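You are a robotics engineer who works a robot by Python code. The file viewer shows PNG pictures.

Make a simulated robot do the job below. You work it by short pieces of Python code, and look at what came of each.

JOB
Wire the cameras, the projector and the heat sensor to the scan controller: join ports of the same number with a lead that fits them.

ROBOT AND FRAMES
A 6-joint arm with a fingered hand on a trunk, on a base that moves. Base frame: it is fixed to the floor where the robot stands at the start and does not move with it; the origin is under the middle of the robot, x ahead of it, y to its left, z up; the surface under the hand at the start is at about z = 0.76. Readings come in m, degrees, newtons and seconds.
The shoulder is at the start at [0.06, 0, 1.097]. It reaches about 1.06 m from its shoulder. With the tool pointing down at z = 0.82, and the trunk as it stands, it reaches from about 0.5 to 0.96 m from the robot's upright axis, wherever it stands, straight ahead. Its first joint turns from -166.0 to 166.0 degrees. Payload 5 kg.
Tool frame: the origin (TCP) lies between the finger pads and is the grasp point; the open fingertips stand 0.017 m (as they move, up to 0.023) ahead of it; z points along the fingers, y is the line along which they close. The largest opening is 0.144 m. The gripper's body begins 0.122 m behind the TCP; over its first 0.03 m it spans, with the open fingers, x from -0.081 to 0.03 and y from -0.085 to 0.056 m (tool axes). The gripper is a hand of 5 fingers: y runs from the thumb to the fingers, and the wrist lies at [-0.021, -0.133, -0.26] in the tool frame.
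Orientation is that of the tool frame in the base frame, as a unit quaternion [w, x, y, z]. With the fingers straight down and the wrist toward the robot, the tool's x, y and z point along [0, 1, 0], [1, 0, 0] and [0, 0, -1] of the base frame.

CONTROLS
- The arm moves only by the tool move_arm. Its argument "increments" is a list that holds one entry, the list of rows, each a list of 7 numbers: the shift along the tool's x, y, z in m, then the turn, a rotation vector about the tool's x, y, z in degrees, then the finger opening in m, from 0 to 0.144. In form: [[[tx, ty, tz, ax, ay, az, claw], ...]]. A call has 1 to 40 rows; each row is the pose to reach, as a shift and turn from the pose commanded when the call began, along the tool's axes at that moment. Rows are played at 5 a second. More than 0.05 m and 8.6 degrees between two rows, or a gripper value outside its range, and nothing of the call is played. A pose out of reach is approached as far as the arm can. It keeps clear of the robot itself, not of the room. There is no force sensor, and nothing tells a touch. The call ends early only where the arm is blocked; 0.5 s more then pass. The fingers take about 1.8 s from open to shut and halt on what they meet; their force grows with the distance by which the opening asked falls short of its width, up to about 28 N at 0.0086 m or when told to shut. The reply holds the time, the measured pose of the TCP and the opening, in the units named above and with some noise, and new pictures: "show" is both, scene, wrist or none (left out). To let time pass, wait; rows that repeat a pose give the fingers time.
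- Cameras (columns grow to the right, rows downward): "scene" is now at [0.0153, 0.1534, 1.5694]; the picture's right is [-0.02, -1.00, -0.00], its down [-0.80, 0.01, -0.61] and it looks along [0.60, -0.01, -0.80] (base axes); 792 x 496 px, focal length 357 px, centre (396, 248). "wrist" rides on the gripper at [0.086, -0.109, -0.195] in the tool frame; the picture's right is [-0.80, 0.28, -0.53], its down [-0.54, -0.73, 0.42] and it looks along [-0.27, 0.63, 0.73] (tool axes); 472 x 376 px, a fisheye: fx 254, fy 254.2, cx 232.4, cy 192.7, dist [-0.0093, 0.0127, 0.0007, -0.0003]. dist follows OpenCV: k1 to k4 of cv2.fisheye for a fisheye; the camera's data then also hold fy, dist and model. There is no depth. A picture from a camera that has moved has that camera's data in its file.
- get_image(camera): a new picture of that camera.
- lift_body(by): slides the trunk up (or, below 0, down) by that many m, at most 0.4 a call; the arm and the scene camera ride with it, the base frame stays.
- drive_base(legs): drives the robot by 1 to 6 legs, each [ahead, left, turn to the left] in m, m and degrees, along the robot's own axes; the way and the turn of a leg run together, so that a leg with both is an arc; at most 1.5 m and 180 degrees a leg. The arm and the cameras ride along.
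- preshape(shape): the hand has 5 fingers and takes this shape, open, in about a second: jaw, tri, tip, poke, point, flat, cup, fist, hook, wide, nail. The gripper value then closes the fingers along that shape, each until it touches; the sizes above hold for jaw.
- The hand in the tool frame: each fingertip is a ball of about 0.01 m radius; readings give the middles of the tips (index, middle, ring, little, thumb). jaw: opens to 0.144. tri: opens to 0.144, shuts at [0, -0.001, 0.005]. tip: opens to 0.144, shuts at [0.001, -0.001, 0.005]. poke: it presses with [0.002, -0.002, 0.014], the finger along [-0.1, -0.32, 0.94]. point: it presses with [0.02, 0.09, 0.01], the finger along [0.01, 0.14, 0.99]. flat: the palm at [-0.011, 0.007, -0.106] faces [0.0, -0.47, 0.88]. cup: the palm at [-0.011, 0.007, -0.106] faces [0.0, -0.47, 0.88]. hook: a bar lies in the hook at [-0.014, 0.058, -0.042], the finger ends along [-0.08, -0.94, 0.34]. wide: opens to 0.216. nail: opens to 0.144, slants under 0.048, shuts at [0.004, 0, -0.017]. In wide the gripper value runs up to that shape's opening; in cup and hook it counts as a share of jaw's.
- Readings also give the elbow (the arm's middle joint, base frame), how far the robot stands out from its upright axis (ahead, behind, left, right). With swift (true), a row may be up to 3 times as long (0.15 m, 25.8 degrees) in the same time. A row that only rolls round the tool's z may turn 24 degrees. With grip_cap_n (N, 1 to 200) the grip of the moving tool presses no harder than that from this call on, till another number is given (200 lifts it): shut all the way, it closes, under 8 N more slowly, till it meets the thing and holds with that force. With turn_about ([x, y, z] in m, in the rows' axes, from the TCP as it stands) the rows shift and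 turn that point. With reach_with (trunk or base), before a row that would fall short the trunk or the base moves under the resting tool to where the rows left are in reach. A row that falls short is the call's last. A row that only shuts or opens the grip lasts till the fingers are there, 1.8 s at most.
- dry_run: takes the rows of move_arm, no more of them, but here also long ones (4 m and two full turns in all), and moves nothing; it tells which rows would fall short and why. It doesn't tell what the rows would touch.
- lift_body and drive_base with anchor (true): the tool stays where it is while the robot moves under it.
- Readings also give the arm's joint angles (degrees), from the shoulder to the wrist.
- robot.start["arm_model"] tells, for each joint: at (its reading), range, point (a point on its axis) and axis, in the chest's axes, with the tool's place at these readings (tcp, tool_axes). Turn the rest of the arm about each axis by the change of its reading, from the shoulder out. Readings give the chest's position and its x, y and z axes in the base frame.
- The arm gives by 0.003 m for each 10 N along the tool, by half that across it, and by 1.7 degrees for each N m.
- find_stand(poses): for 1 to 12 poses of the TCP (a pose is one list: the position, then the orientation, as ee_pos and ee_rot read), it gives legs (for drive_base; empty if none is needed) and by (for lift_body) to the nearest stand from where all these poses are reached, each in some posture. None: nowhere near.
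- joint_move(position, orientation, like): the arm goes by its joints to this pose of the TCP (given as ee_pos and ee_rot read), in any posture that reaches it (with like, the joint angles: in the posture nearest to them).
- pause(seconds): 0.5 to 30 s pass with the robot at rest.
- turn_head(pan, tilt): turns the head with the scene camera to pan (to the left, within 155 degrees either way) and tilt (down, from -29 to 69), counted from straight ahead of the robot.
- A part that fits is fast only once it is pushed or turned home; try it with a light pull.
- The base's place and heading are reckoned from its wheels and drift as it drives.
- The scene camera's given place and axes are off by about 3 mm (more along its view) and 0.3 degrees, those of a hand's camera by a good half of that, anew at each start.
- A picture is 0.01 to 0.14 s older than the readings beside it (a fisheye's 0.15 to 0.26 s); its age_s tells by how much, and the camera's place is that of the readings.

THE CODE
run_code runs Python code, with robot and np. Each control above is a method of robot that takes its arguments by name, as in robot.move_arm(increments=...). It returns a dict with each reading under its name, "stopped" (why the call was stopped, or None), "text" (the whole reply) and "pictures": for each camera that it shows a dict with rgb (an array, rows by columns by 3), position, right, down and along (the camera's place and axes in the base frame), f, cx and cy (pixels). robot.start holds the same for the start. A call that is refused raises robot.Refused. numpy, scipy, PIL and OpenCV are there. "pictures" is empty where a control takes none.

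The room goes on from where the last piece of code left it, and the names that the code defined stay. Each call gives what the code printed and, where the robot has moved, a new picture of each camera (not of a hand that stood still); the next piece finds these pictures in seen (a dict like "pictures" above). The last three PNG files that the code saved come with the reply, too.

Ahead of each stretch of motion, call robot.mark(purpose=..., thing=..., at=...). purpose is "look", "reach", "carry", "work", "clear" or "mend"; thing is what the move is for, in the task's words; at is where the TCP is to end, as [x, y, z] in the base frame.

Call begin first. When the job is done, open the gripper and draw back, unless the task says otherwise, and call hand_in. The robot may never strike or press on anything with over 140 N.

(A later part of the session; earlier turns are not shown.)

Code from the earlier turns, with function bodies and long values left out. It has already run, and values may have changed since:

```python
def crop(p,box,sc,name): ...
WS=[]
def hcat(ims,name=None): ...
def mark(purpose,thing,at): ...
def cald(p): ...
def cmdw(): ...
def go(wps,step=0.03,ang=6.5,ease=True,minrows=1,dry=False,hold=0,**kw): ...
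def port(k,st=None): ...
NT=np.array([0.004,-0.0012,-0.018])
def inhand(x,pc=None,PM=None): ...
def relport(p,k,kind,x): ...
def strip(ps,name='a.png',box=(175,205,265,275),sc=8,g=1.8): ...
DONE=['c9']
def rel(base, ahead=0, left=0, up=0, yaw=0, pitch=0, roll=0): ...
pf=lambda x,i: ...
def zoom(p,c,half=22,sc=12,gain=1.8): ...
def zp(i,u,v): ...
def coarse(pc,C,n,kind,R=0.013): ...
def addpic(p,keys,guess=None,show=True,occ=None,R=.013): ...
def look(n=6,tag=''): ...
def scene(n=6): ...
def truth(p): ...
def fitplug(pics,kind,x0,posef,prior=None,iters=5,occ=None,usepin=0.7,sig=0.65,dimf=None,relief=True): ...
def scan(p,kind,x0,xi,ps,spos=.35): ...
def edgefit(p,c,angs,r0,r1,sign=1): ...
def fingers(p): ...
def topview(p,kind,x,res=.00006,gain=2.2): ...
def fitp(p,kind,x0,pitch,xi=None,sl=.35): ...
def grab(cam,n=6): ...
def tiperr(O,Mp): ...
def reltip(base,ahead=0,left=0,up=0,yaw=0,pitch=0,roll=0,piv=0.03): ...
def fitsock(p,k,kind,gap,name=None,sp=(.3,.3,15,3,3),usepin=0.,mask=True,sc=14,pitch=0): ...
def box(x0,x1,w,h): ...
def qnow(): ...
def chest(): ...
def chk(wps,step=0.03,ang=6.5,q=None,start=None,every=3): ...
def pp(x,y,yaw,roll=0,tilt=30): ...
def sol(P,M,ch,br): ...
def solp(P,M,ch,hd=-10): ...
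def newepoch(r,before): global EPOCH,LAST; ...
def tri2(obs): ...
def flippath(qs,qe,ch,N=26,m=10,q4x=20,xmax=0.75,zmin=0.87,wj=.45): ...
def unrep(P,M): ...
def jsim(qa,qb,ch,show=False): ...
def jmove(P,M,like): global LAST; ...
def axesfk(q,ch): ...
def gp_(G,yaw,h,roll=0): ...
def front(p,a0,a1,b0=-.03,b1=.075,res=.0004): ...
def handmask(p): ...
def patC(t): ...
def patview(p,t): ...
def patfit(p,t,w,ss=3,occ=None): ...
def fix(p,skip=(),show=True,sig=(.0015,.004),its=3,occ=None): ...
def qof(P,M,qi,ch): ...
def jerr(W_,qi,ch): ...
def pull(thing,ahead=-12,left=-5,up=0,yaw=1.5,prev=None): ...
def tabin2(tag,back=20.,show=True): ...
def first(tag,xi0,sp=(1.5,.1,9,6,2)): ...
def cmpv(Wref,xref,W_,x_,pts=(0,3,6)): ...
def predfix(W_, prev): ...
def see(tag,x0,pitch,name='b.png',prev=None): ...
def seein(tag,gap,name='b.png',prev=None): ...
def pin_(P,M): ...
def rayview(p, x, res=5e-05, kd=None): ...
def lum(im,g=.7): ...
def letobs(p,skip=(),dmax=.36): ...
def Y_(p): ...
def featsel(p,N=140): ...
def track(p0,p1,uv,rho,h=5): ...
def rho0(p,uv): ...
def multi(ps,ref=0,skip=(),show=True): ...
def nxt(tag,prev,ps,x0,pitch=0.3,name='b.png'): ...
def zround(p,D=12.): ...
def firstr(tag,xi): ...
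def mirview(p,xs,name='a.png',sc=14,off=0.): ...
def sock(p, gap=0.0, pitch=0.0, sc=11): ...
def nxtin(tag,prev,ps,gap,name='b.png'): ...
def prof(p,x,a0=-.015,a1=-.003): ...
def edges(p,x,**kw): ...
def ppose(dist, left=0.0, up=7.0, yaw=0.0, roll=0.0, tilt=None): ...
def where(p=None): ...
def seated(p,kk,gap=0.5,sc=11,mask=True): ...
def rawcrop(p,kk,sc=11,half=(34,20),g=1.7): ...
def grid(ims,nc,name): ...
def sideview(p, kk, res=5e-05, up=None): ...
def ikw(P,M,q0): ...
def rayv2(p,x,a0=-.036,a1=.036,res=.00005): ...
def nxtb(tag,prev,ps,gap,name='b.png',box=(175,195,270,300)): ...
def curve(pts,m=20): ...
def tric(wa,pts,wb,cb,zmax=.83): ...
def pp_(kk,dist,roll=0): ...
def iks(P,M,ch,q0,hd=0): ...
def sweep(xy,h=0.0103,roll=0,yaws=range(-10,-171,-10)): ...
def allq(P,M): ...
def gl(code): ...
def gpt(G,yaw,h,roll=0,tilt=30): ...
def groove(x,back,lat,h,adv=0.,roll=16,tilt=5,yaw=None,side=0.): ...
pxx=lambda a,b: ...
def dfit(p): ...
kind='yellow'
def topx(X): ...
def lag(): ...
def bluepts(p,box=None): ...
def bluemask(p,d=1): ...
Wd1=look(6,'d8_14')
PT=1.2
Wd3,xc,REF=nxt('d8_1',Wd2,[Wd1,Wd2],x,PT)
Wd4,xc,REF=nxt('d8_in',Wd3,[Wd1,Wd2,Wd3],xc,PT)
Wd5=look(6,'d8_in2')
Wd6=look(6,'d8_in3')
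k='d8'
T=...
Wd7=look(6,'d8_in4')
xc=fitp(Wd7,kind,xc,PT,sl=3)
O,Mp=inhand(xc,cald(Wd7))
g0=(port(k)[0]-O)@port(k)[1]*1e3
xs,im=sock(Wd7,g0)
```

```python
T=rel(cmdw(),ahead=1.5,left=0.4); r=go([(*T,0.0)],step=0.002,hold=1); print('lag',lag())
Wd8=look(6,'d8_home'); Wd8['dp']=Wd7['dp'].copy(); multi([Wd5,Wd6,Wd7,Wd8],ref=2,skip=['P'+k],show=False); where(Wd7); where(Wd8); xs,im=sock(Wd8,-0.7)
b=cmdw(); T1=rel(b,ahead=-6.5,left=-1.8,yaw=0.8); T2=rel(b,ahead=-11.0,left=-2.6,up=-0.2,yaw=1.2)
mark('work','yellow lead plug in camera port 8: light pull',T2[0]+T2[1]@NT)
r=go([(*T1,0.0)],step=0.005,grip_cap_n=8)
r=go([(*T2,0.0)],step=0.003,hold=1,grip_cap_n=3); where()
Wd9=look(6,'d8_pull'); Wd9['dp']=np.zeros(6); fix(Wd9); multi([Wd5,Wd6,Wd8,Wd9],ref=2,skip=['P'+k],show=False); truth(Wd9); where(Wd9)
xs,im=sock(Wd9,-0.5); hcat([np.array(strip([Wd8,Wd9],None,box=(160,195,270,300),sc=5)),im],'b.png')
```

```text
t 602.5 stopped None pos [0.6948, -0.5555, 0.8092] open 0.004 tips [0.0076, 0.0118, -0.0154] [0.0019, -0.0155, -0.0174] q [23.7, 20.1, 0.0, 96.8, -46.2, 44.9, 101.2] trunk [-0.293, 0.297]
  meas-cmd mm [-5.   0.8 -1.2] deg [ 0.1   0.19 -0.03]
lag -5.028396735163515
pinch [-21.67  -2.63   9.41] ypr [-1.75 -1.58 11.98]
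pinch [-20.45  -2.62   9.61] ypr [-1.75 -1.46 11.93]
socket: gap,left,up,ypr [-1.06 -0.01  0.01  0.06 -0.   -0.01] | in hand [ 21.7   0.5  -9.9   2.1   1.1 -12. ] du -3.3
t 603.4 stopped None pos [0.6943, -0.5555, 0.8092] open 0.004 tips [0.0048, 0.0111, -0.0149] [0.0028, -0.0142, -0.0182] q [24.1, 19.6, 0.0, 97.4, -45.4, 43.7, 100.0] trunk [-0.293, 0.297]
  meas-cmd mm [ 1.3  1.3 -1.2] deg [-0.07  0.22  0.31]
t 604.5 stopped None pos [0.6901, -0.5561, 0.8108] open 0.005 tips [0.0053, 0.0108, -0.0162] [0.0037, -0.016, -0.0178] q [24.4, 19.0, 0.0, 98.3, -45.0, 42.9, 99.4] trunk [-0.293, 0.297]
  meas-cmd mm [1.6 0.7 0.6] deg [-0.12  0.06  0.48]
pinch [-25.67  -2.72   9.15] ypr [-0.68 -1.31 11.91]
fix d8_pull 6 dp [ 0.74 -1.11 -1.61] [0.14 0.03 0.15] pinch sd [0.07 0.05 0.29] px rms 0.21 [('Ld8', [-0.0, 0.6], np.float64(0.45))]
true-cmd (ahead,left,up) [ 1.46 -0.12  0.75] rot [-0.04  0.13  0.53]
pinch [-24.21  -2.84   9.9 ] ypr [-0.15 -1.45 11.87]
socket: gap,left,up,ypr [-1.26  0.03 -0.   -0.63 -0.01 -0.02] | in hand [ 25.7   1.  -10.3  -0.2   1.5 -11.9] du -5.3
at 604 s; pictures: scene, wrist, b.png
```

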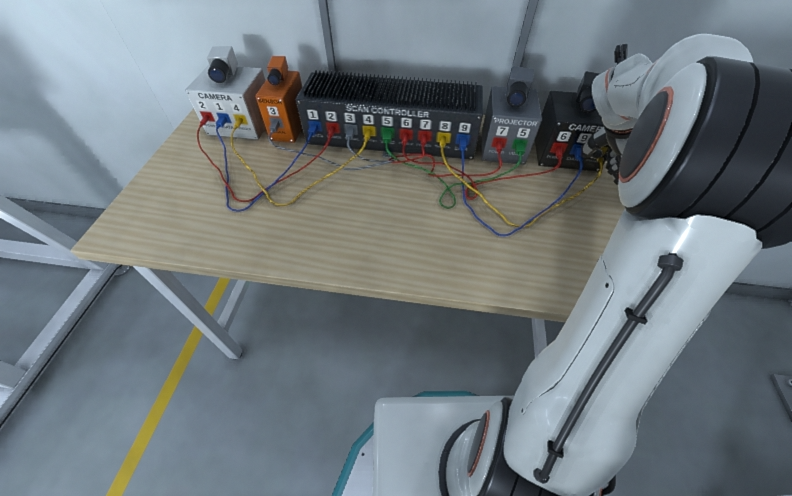

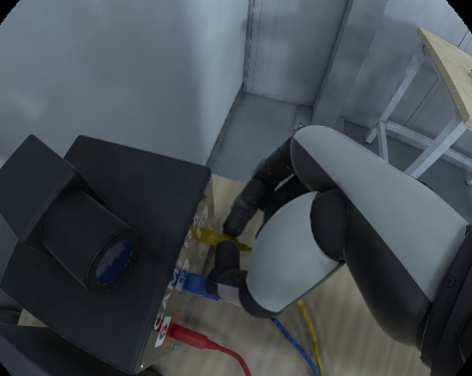

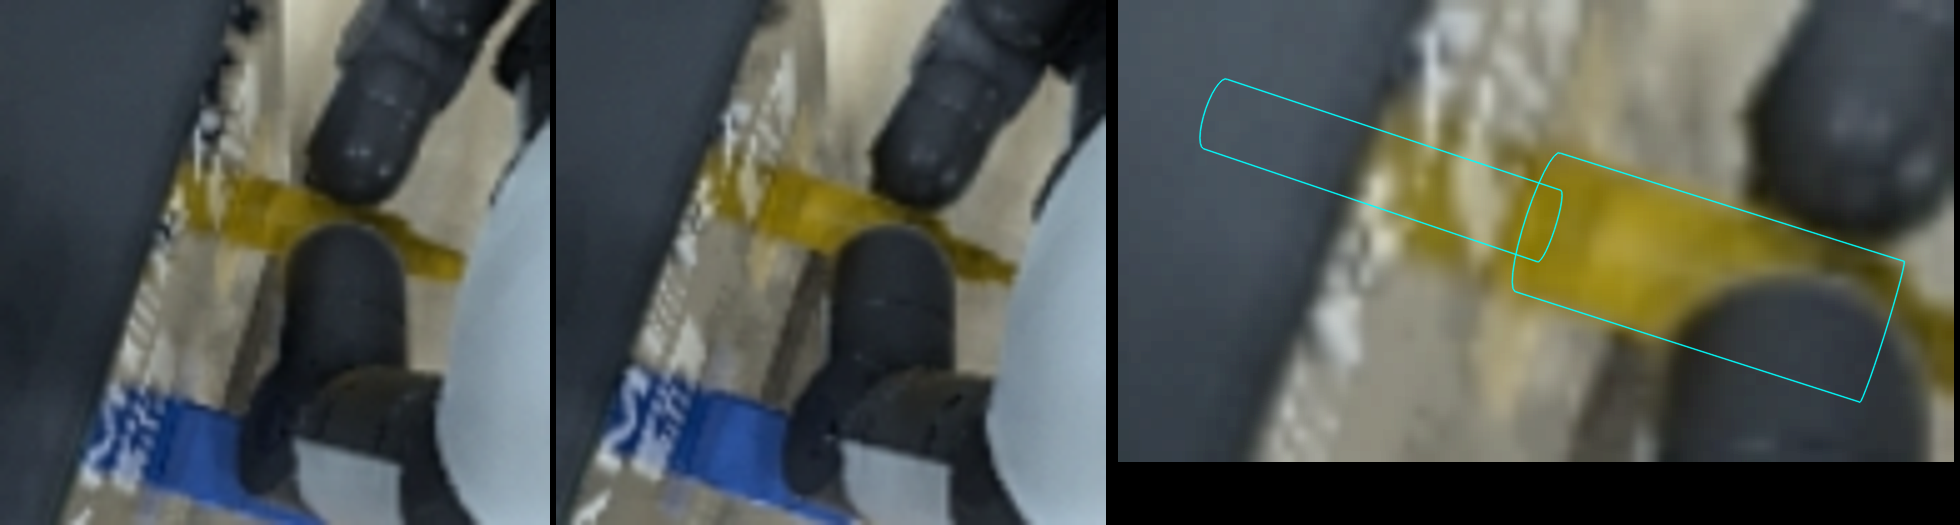

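```python
DONE.append('d8')
b=cmdw(); T0=rel(b,ahead=1.0); T1=rel(b,ahead=1.0,up=28,left=-5); T2=rel(b,ahead=-35,up=42,left=20,roll=-4)
mark('clear','yellow lead plug in camera port 8',T2[0]+T2[1]@NT)
r=go([(*T0,0.0105)],grip_cap_n=200)
r=go([(*T1,0.0105,0.012),(*T2,0.0105,0.025)]); where()
We1=look(6,'row1'); We1['dp']=np.zeros(6); fix(We1); truth(We1)
grid([seated(We1,kk,mask=False,sc=9) for kk in ('d8','d9','d6')]+[rawcrop(We1,kk,sc=8) for kk in ('d8','d9','d6')],3,'a.png')
```

```text
t 605.2 stopped None pos [0.6906, -0.5554, 0.8101] open 0.0086 tips [0.0047, 0.0139, -0.0152] [0.0034, -0.018, -0.0181] q [24.4, 19.1, 0.0, 98.2, -45.0, 43.0, 99.4] trunk [-0.293, 0.297]
  meas-cmd mm [ 1.2  1.6 -0.1] deg [-0.08  0.18  0.38]
t 607.1 stopped None pos [0.6588, -0.5318, 0.8521] open 0.0104 tips [0.004, 0.0157, -0.0158] [0.0032, -0.0162, -0.0182] q [21.5, 10.5, 0.0, 104.7, -51.9, 46.9, 103.1] trunk [-0.293, 0.297]
  meas-cmd mm [1.5 0.3 0. ] deg [-0.15 -0.15  0.3 ]
pinch [-60.67  17.28  51.15] ypr [-0.77 -1.26  7.91]
fix row1 5 dp [-1.39  0.03 -0.29] [-0.01  0.06  0.05] pinch sd [0.07 0.07 0.19] px rms 0.02 []
true-cmd (ahead,left,up) [ 0.25 -0.38  0.23] rot [ 0.01 -0.09  0.24]
row1 d8 gap,left,up,ypr [-1.06  0.25 -0.04 -1.12 -0.07  0.09] sd gap 0.16
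row1 d9 gap,left,up,ypr [ 0.43  0.55 -0.02 -0.77 -0.1   0.34] sd gap 0.09
row1 d6 gap,left,up,ypr [-0.28  0.47  0.03 -3.25 -0.13 -0.03] sd gap 0.20
at 607 s; pictures: scene, wrist, a.png
```

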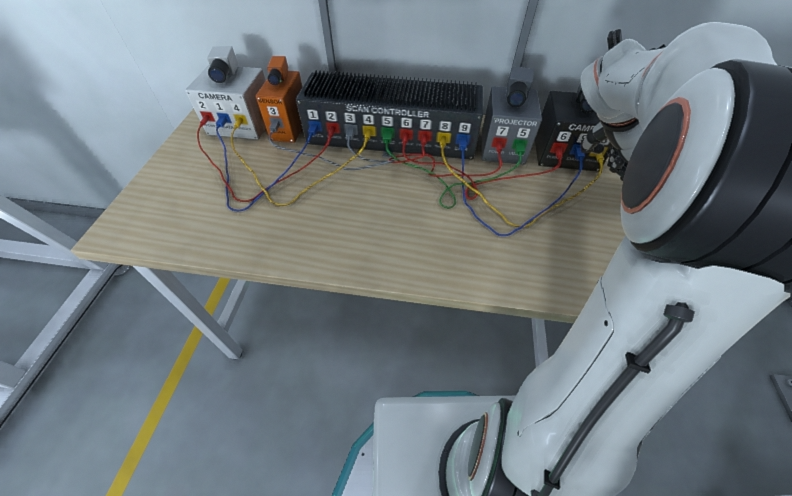

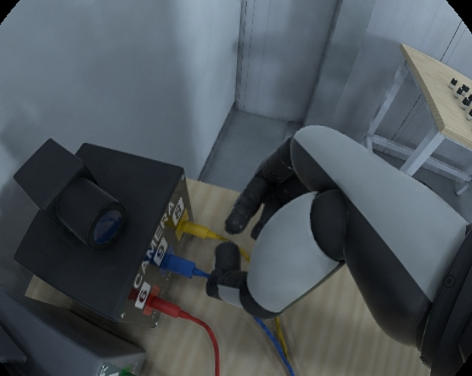

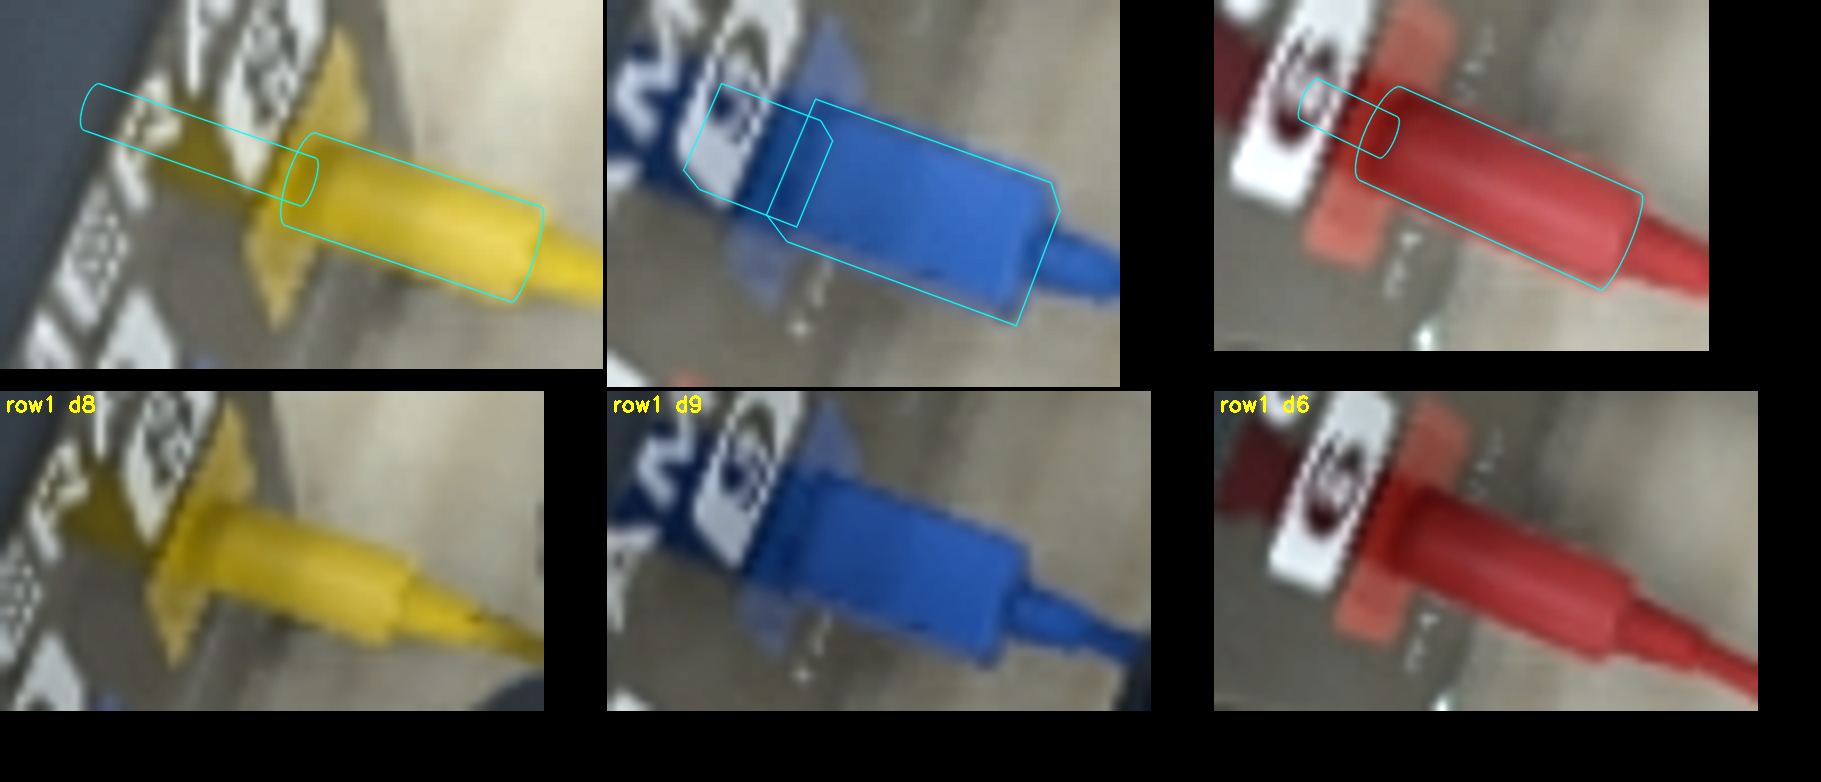

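```python
k='d7'; T=ppose(58,left=-8,up=44,yaw=0,roll=4)
k='d6'; Tm=ppose(62,left=30,up=52,yaw=0,roll=6)
k='c9'; kind='blue'; TG=ppose(43,left=-1,up=9,roll=4)
wps=[(*Tm,0.0105,0.035),(*T,0.0105,0.03)]; chk(wps)
mark('reach','blue lead plug in controller port 9',TG[0]+TG[1]@NT)
r=go(wps,hold=1)
We2=look(6,'row2'); We2['dp']=np.zeros(6); fix(We2); truth(We2)
grid([seated(We2,kk,mask=False,sc=9) for kk in ('d6','d5','d7')]+[rawcrop(We2,kk,sc=8) for kk in ('d6','d5','d7')],3,'a.png')
```

```text
0 [ 0.661 -0.511  0.852] [ 20.  10.   0. 105. -53.  48. 105.] 
3 [ 0.676 -0.425  0.853] [  9.   8.   0. 108. -61.  54. 116.] 
6 [ 0.691 -0.35   0.848] [ -1.  10.   0. 107. -66.  62. 123.] 
8 [ 0.697 -0.326  0.845] [ -4.  12.   0. 106. -68.  65. 124.] 
rows 9 max joint step 4.1
t 609.2 stopped None pos [0.6968, -0.3304, 0.8444] open 0.0103 tips [0.004, 0.0157, -0.0158] [0.0032, -0.0162, -0.0182] q [-4.2, 11.3, 0.0, 106.1, -67.7, 64.7, 124.0] trunk [-0.293, 0.297]
  meas-cmd mm [ 0.5  2.7 -0.6] deg [-0.04 -0.04  0.34]
fix row2 8 dp [-0.19 -0.23  1.39] [-0.1   0.19  0.04] pinch sd [0.04 0.04 0.13] px rms 0.01 []
true-cmd (ahead,left,up) [ 0.67  0.82 -0.01] rot [-0.07  0.01  0.12]
row2 d6 gap,left,up,ypr [ 0.21  0.19 -0.11 -6.03 -0.06 -0.06] sd gap 0.65
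row2 d5 gap,left,up,ypr [-0.01  0.39 -0.15 -1.3   0.09 -0.16] sd gap 0.08
row2 d7 gap,left,up,ypr [-0.85  0.28  0.02 -1.31 -0.25 -0.02] sd gap 0.20
at 609 s; pictures: scene, wrist, a.png
```

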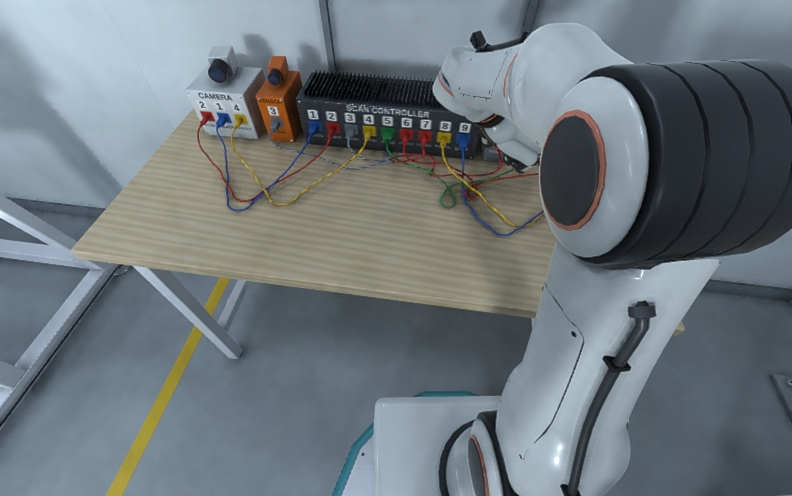

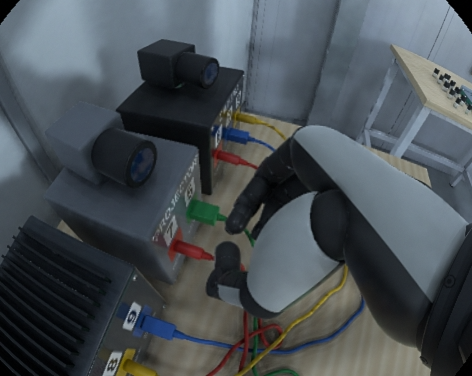

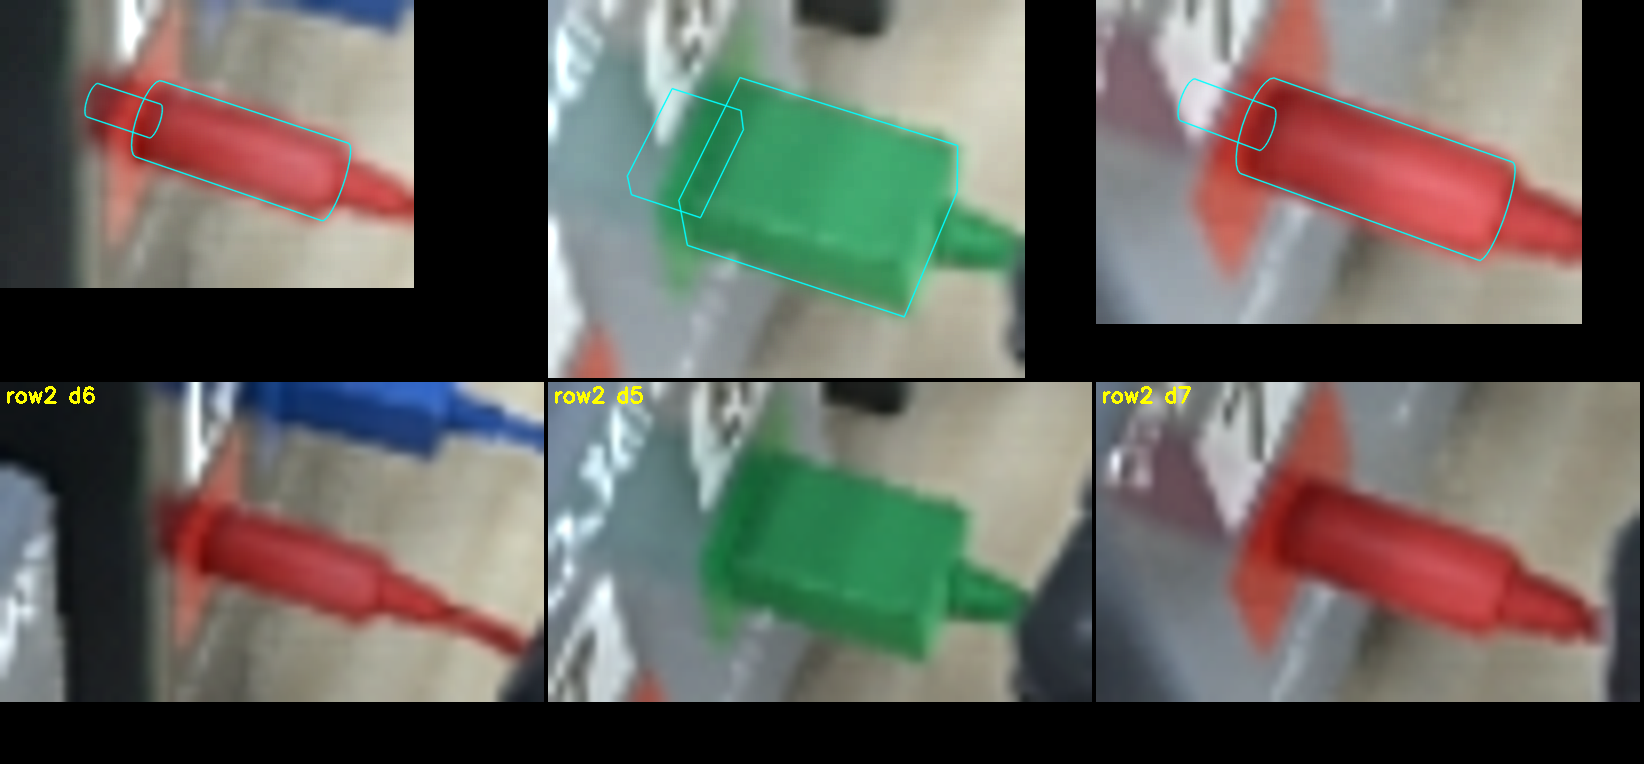

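```python
T1=ppose(47,left=-6,up=32,yaw=0,roll=5); T=ppose(44.5,left=-3.6,up=8.9,yaw=0.5,roll=5)
mark('mend','blue lead plug in controller port 9',T[0]+T[1]@NT)
r=go([(*T1,0.012,0.03),(*T,0.012,0.010)],hold=1); where()
Wf1=look(6,'c9_re'); Wf1['dp']=np.zeros(6); fix(Wf1); truth(Wf1); where(Wf1)
im=seated(Wf1,'c9',gap=1.8,mask=False,sc=10)
hcat([np.array(strip([Wf1],None,box=(160,195,280,310),sc=7)),im],'b.png');
```

```text
t 611.1 stopped None pos [0.7265, -0.2425, 0.8085] open 0.0109 tips [0.0044, 0.016, -0.0151] [0.0032, -0.0162, -0.0182] q [-12.9, 19.1, 0.0, 100.6, -68.0, 69.3, 130.0] trunk [-0.293, 0.297]
  meas-cmd mm [ 0.7  2.6 -1.4] deg [ 0.05  0.37 -0.11]
pinch [-44.5  -3.6   8.9] ypr [ 0.5 -0.   5. ]
fix c9_re 7 dp [-1.37 -1.42 -0.27] [-0.02  0.1   0.1 ] pinch sd [0.05 0.03 0.1 ] px rms 0.01 [('Ld7', [0.1, -0.7], np.float64(0.76))]
true-cmd (ahead,left,up) [-0.26  1.79  0.6 ] rot [ 0.15  0.33 -0.2 ]
pinch [-44.76  -1.81   9.5 ] ypr [ 0.3  -0.33  5.16]
c9_re c9 gap,left,up,ypr [ 1.82  0.17 -0.06  1.68 -0.15 -0.72] sd gap 0.08
at 611 s; pictures: scene, wrist, b.png
```

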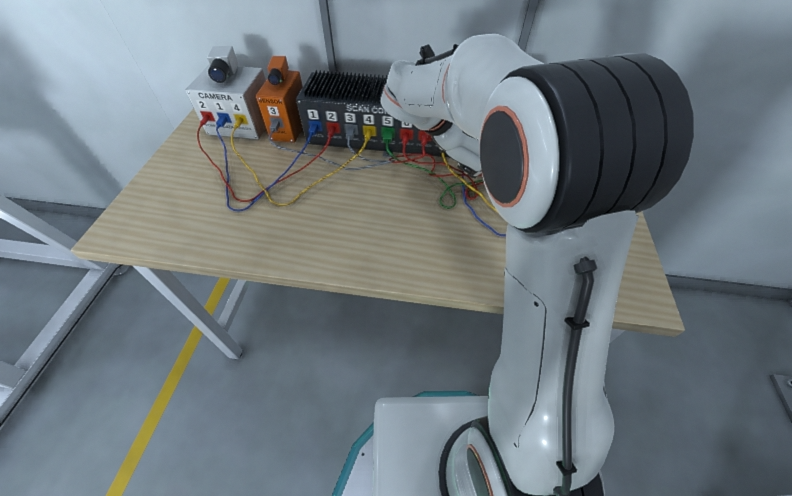

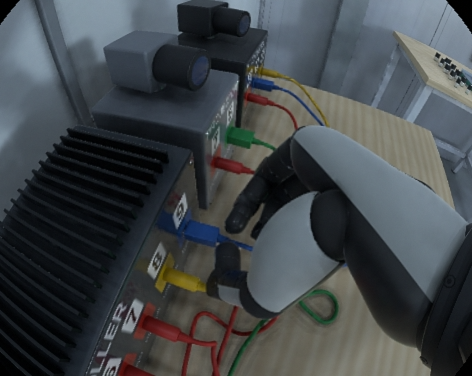

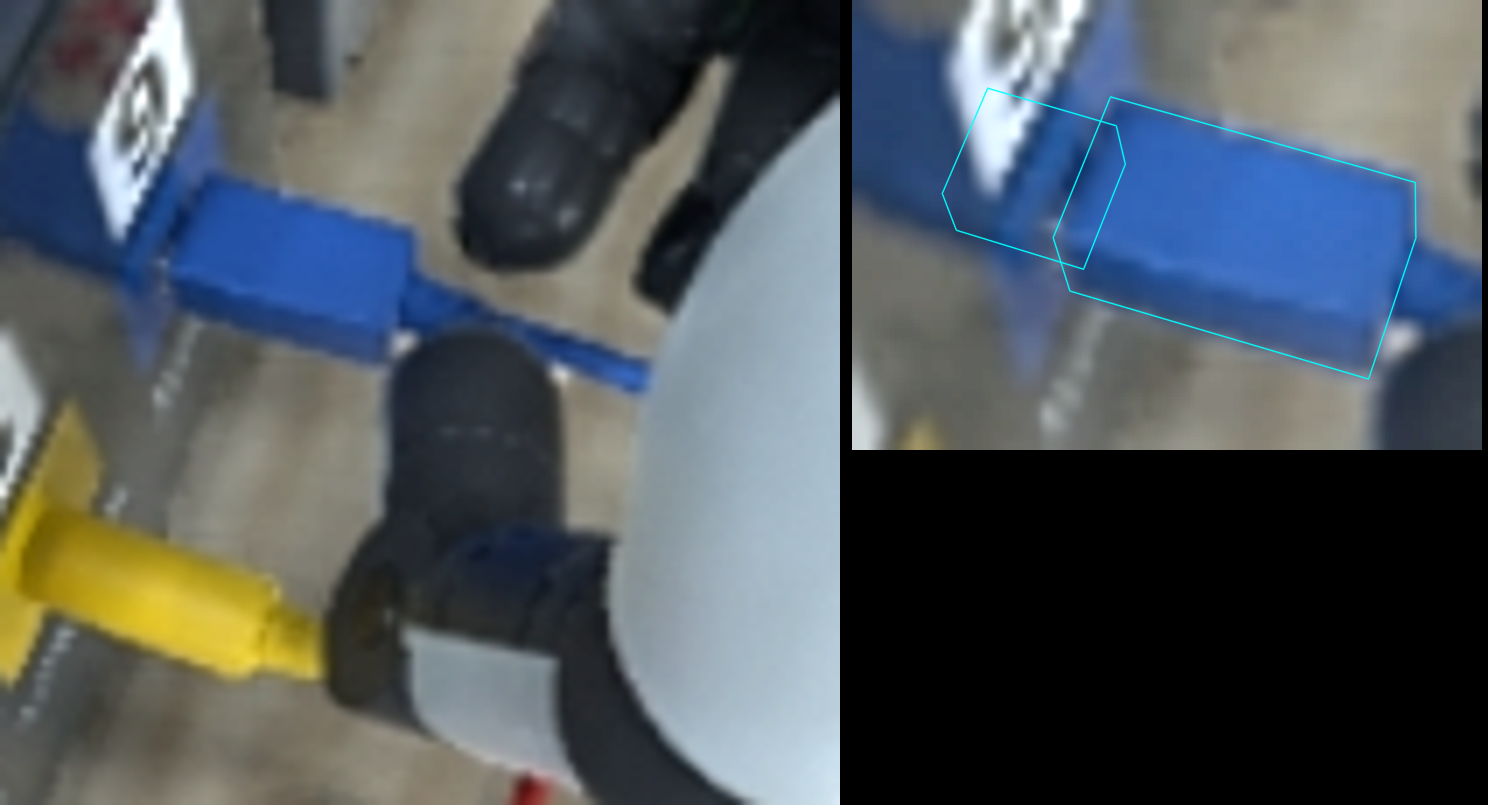

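```python
b=cmdw(); T0=rel(b,ahead=1.5,up=-0.7)
r=go([(*T0,0.0)],grip_cap_n=13)
T=rel(T0,ahead=7.0,left=0.7)
mark('work','blue lead plug into controller port 9',T[0]+T[1]@NT)
r=go([(*T,0.0)],step=0.0025,hold=1); where(); print('lag',lag())
Wf2=look(6,'c9_re2'); Wf2['dp']=np.zeros(6); fix(Wf2); truth(Wf2); where(Wf2)
im=seated(Wf2,'c9',gap=0.5,mask=False,sc=10)
hcat([np.array(strip([Wf1,Wf2],None,box=(160,195,270,300),sc=6)),im],'b.png');
```

```text
t 611.8 stopped None pos [0.7266, -0.2431, 0.8086] open 0.0003 tips [0.0046, 0.0103, -0.0147] [0.0027, -0.0132, -0.0167] q [-12.8, 19.4, 0.0, 100.3, -68.0, 69.3, 129.9] trunk [-0.293, 0.297]
  meas-cmd mm [-0.7  2.3 -0.6] deg [ 0.05  0.37 -0.11]
t 613.5 stopped None pos [0.7284, -0.2431, 0.8072] open 0.0004 tips [0.0061, 0.009, -0.0172] [0.0033, -0.0116, -0.0182] q [-12.8, 19.8, 0.0, 100.0, -68.2, 69.0, 130.2] trunk [-0.293, 0.297]
  meas-cmd mm [-5.9  2.8 -2. ] deg [ 0.02  0.04 -0.12]
pinch [-36.   -2.9   8.2] ypr [ 0.5 -0.   5. ]
lag -6.298091931493403
fix c9_re2 7 dp [ 0.13 -0.8   0.84] [0.04 0.04 0.13] pinch sd [0.05 0.03 0.09] px rms 0.03 [('Ld7', [0.0, -0.7], np.float64(0.74))]
true-cmd (ahead,left,up) [-5.75  0.04 -1.53] rot [ 0.1   0.06 -0.15]
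pinch [-41.75  -2.86   6.67] ypr [ 0.35 -0.06  5.1 ]
c9_re2 c9 gap,left,up,ypr [ 0.13  0.1  -0.05  1.04 -0.08 -0.61] sd gap 0.09
at 614 s; pictures: scene, wrist, b.png
```

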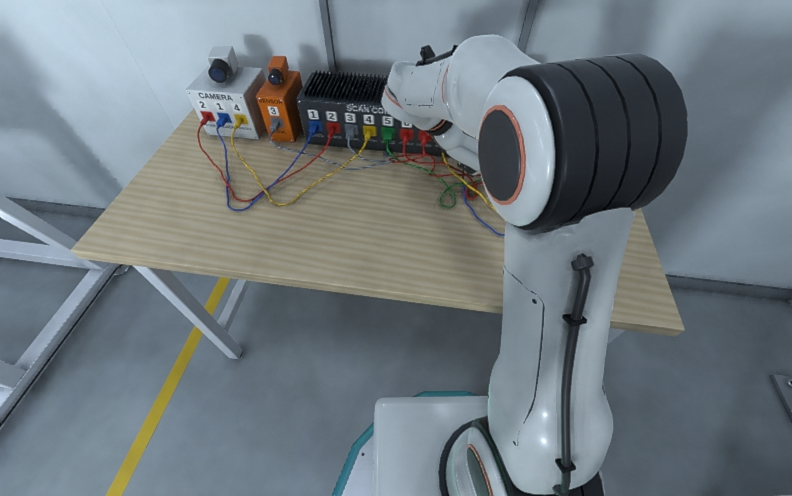

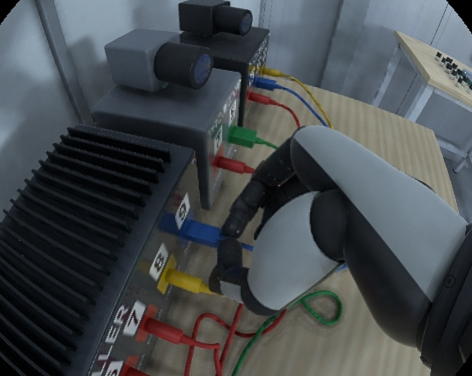

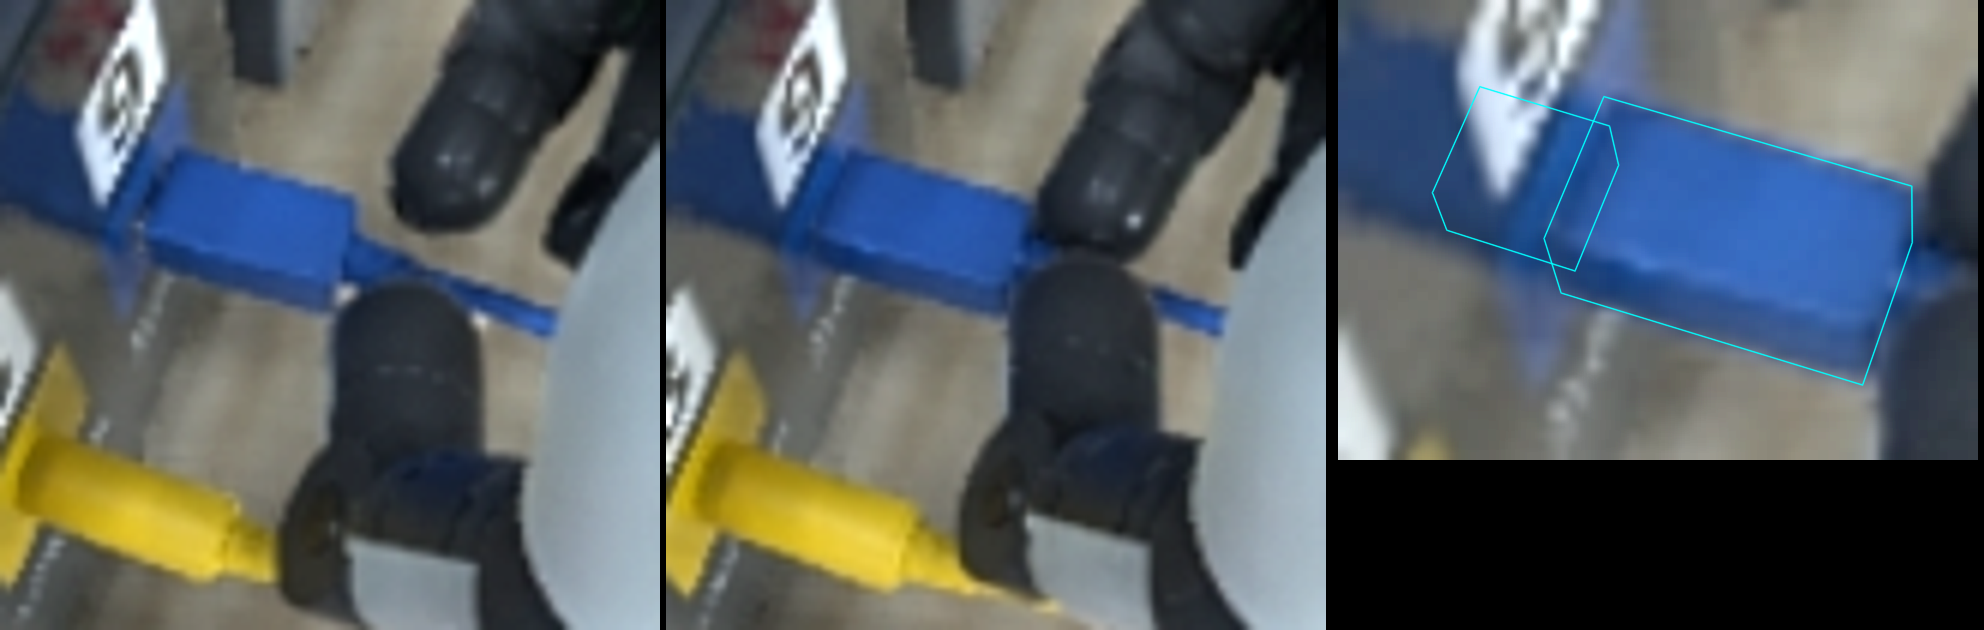

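```python
b=cmdw(); T1=rel(b,ahead=-5.0,left=-0.6,up=-0.5); T2=rel(b,ahead=-9.0,left=-0.8,up=-0.5)
mark('work','blue lead plug in controller port 9: light pull',T2[0]+T2[1]@NT)
r=go([(*T1,0.0)],step=0.005,grip_cap_n=6)
r=go([(*T2,0.0)],step=0.003,hold=1,grip_cap_n=3); where(); print('lag',lag())
Wf3=look(6,'c9_re3'); Wf3['dp']=np.zeros(6); fix(Wf3); truth(Wf3); where(Wf3)
im=seated(Wf3,'c9',gap=0.5,mask=False,sc=10); seated(Wf3,'c8',gap=-0.5,mask=False)
hcat([np.array(strip([Wf2,Wf3],None,box=(160,195,270,300),sc=6)),im],'b.png');
```

```text
t 614.4 stopped None pos [0.729, -0.2435, 0.8068] open 0.0 tips [0.0057, 0.0092, -0.015] [0.0033, -0.0116, -0.0182] q [-12.8, 19.4, 0.0, 100.4, -68.3, 68.8, 130.4] trunk [-0.293, 0.297]
  meas-cmd mm [-0.3  2.1 -1.9] deg [-0.05 -0.11  0.09]
t 615.2 stopped None pos [0.725, -0.2436, 0.8078] open 0.0 tips [0.005, 0.0074, -0.0166] [0.0033, -0.0116, -0.0182] q [-12.9, 18.9, 0.0, 101.2, -68.3, 68.5, 130.7] trunk [-0.293, 0.297]
  meas-cmd mm [-0.3  1.5 -0.9] deg [-0.1   0.03  0.32]
pinch [-45.   -3.7   7.7] ypr [ 0.5 -0.   5. ]
lag -0.5574951061551617
fix c9_re3 8 dp [-1.22 -0.96  0.43] [0.05 0.02 0.09] pinch sd [0.06 0.04 0.11] px rms 0.02 []
true-cmd (ahead,left,up) [-0.03  1.2  -0.88] rot [ 0.08 -0.06  0.1 ]
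pinch [-45.03  -2.5    6.82] ypr [0.6  0.06 5.08]
c9_re3 c9 gap,left,up,ypr [ 0.5   0.15 -0.07 -0.47 -0.2  -1.1 ] sd gap 0.07
c9_re3 c8 gap,left,up,ypr [-0.56  0.3   0.03 -0.33 -0.22  0.07] sd gap 0.11
at 615 s; pictures: scene, wrist, b.png
```

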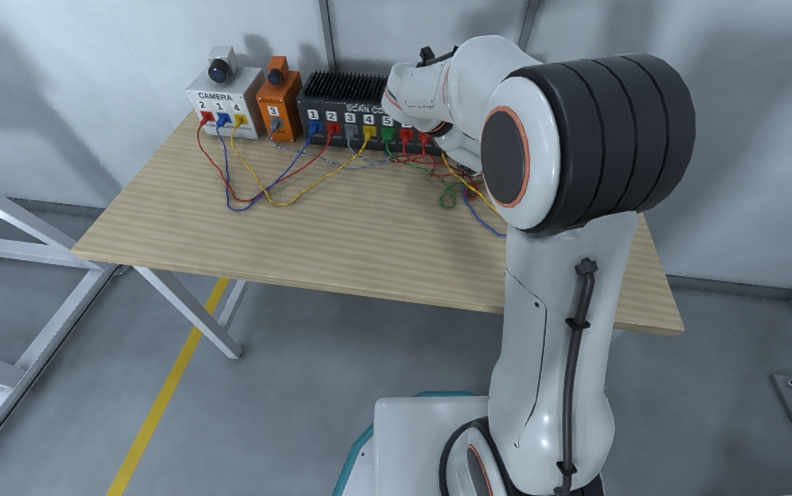

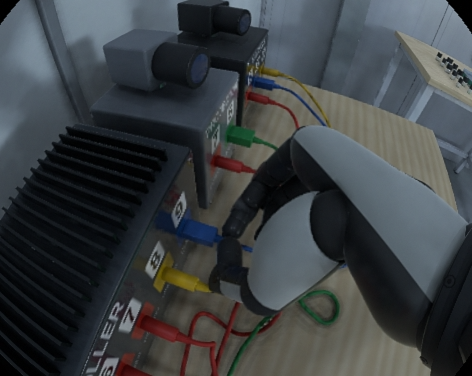

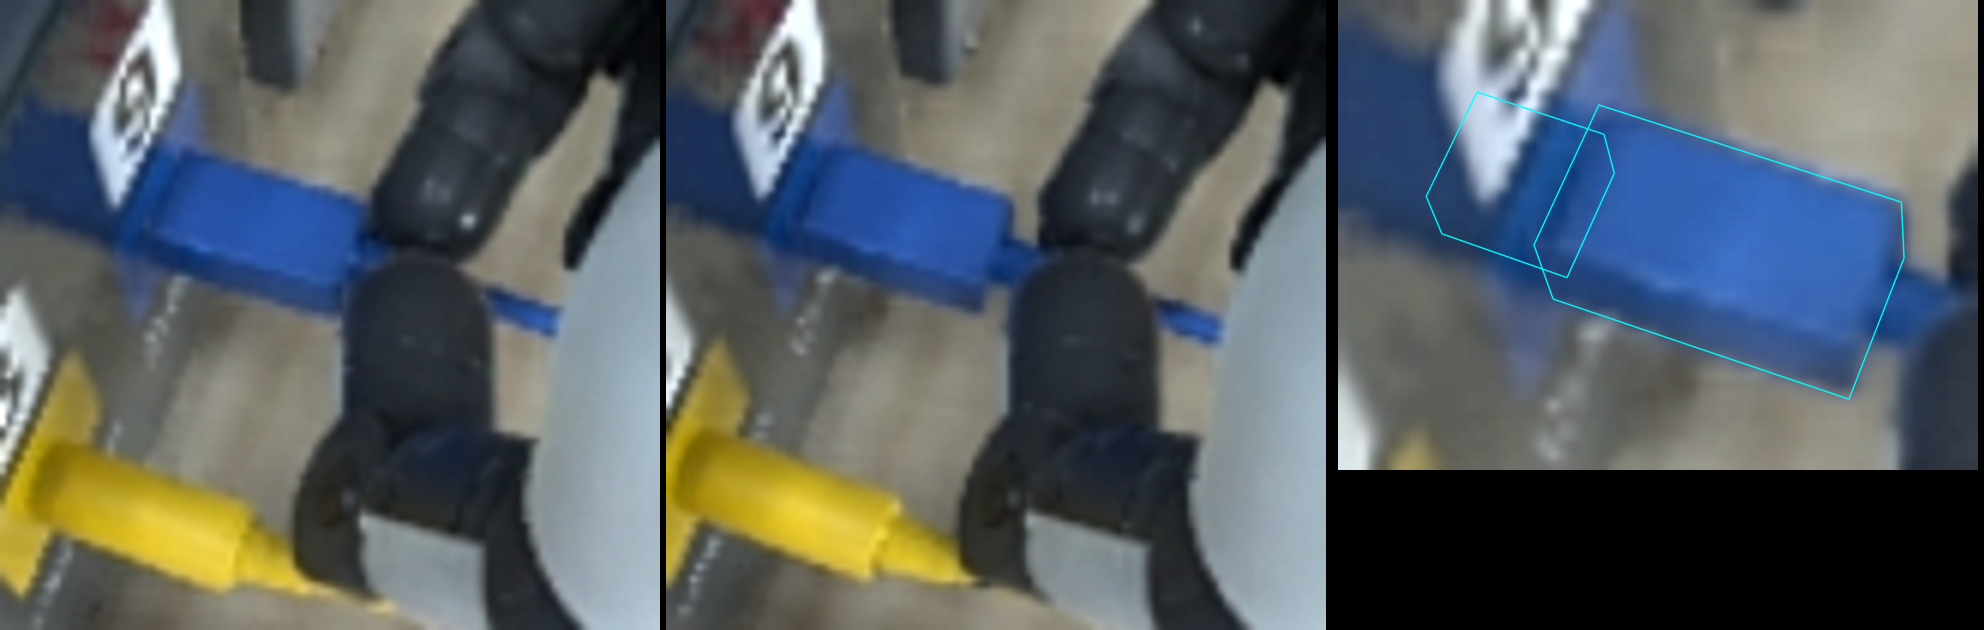

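```python
b=cmdw(); T1=rel(b,up=28)
k='c7'; Tm=ppose(52,left=0,up=42,roll=3)
k='c5'; kind='green'; Th=ppose(47,left=-4,up=30,yaw=0,roll=2,tilt=28)
mark('clear','blue lead plug in controller port 9',T1[0]+T1[1]@NT)
r=go([(*b,0.009)],grip_cap_n=200)
r=go([(*T1,0.009,0.012)])
TG=ppose(44,left=-1,up=9,roll=2,tilt=28); mark('mend','green lead plug in controller port 5',TG[0]+TG[1]@NT)
wps=[(*Tm,0.0105,0.035),(*Th,0.0105,0.03)]
r=go(wps,hold=1); where()
Wg1=look(6,'c5_hov'); Wg1['dp']=np.zeros(6); fix(Wg1); truth(Wg1); where(Wg1)
grid([seated(Wg1,kk,gap=g,mask=False,sc=8) for kk,g in (('c9',.4),('c8',-.5),('c7',-.5),('c6',-.5),('c5',1.2),('c4',-.5))],3,'a.png')
crop(Wg1,(120,150,330,376),6,'b.png')
```

```text
t 616.3 stopped None pos [0.726, -0.2439, 0.8061] open 0.0099 tips [0.0038, 0.0151, -0.0154] [0.0035, -0.0159, -0.0178] q [-12.9, 18.9, 0.0, 101.3, -68.3, 68.5, 130.7] trunk [-0.293, 0.297]
  meas-cmd mm [ 0.7  1.2 -2.6] deg [-0.07  0.03  0.21]
t 617.7 stopped None pos [0.7248, -0.2434, 0.8363] open 0.0097 tips [0.0038, 0.0151, -0.0154] [0.0035, -0.0159, -0.0178] q [-12.9, 17.1, 0.0, 99.4, -67.6, 71.5, 126.5] trunk [-0.293, 0.297]
  meas-cmd mm [-0.5  1.7 -0.4] deg [-0.07  0.03  0.21]
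t 620.0 stopped None pos [0.7543, -0.0641, 0.8297] open 0.0106 tips [0.0042, 0.0159, -0.0165] [0.0035, -0.0159, -0.0178] q [-29.3, 34.4, 0.0, 75.0, -73.0, 95.6, 121.2] trunk [-0.293, 0.297]
  meas-cmd mm [-0.8  0.6 -1.1] deg [-0.05  0.3   0.17]
pinch [-47.  -4.  30.] ypr [ 0.07 -2.    2.  ]
fix c5_hov 12 dp [ 0.33  0.86 -0.74] [-0.09 -0.34  0.36] pinch sd [0.03 0.04 0.09] px rms 0.01 []
true-cmd (ahead,left,up) [-0.45  1.6  -1.11] rot [-0.03 -0.18  0.18]
pinch [-47.45  -2.4   28.89] ypr [ 0.24 -1.82  1.97]
c5_hov c9 gap,left,up,ypr [ 0.1   0.08 -0.41 -1.07  0.34  0.19] sd gap 0.11
c5_hov c8 gap,left,up,ypr [-0.86 -0.03  0.05 -0.14 -0.04  0.05] sd gap 0.25
c5_hov c7 gap,left,up,ypr [-0.68  0.02  0.04 -1.12 -0.17 -0.06] sd gap 0.23
c5_hov c6 gap,left,up,ypr [-0.52  0.12 -0.02 -1.54 -0.15 -0.03] sd gap 0.26
c5_hov c5 gap,left,up,ypr [ 1.35  0.07 -0.04  4.28 -0.1  -0.08] sd gap 0.08
c5_hov c4 gap,left,up,ypr [-0.49  0.32 -0.   -0.84 -0.15 -0.01] sd gap 0.10
at 620 s; pictures: scene, wrist, a.png, b.png
```

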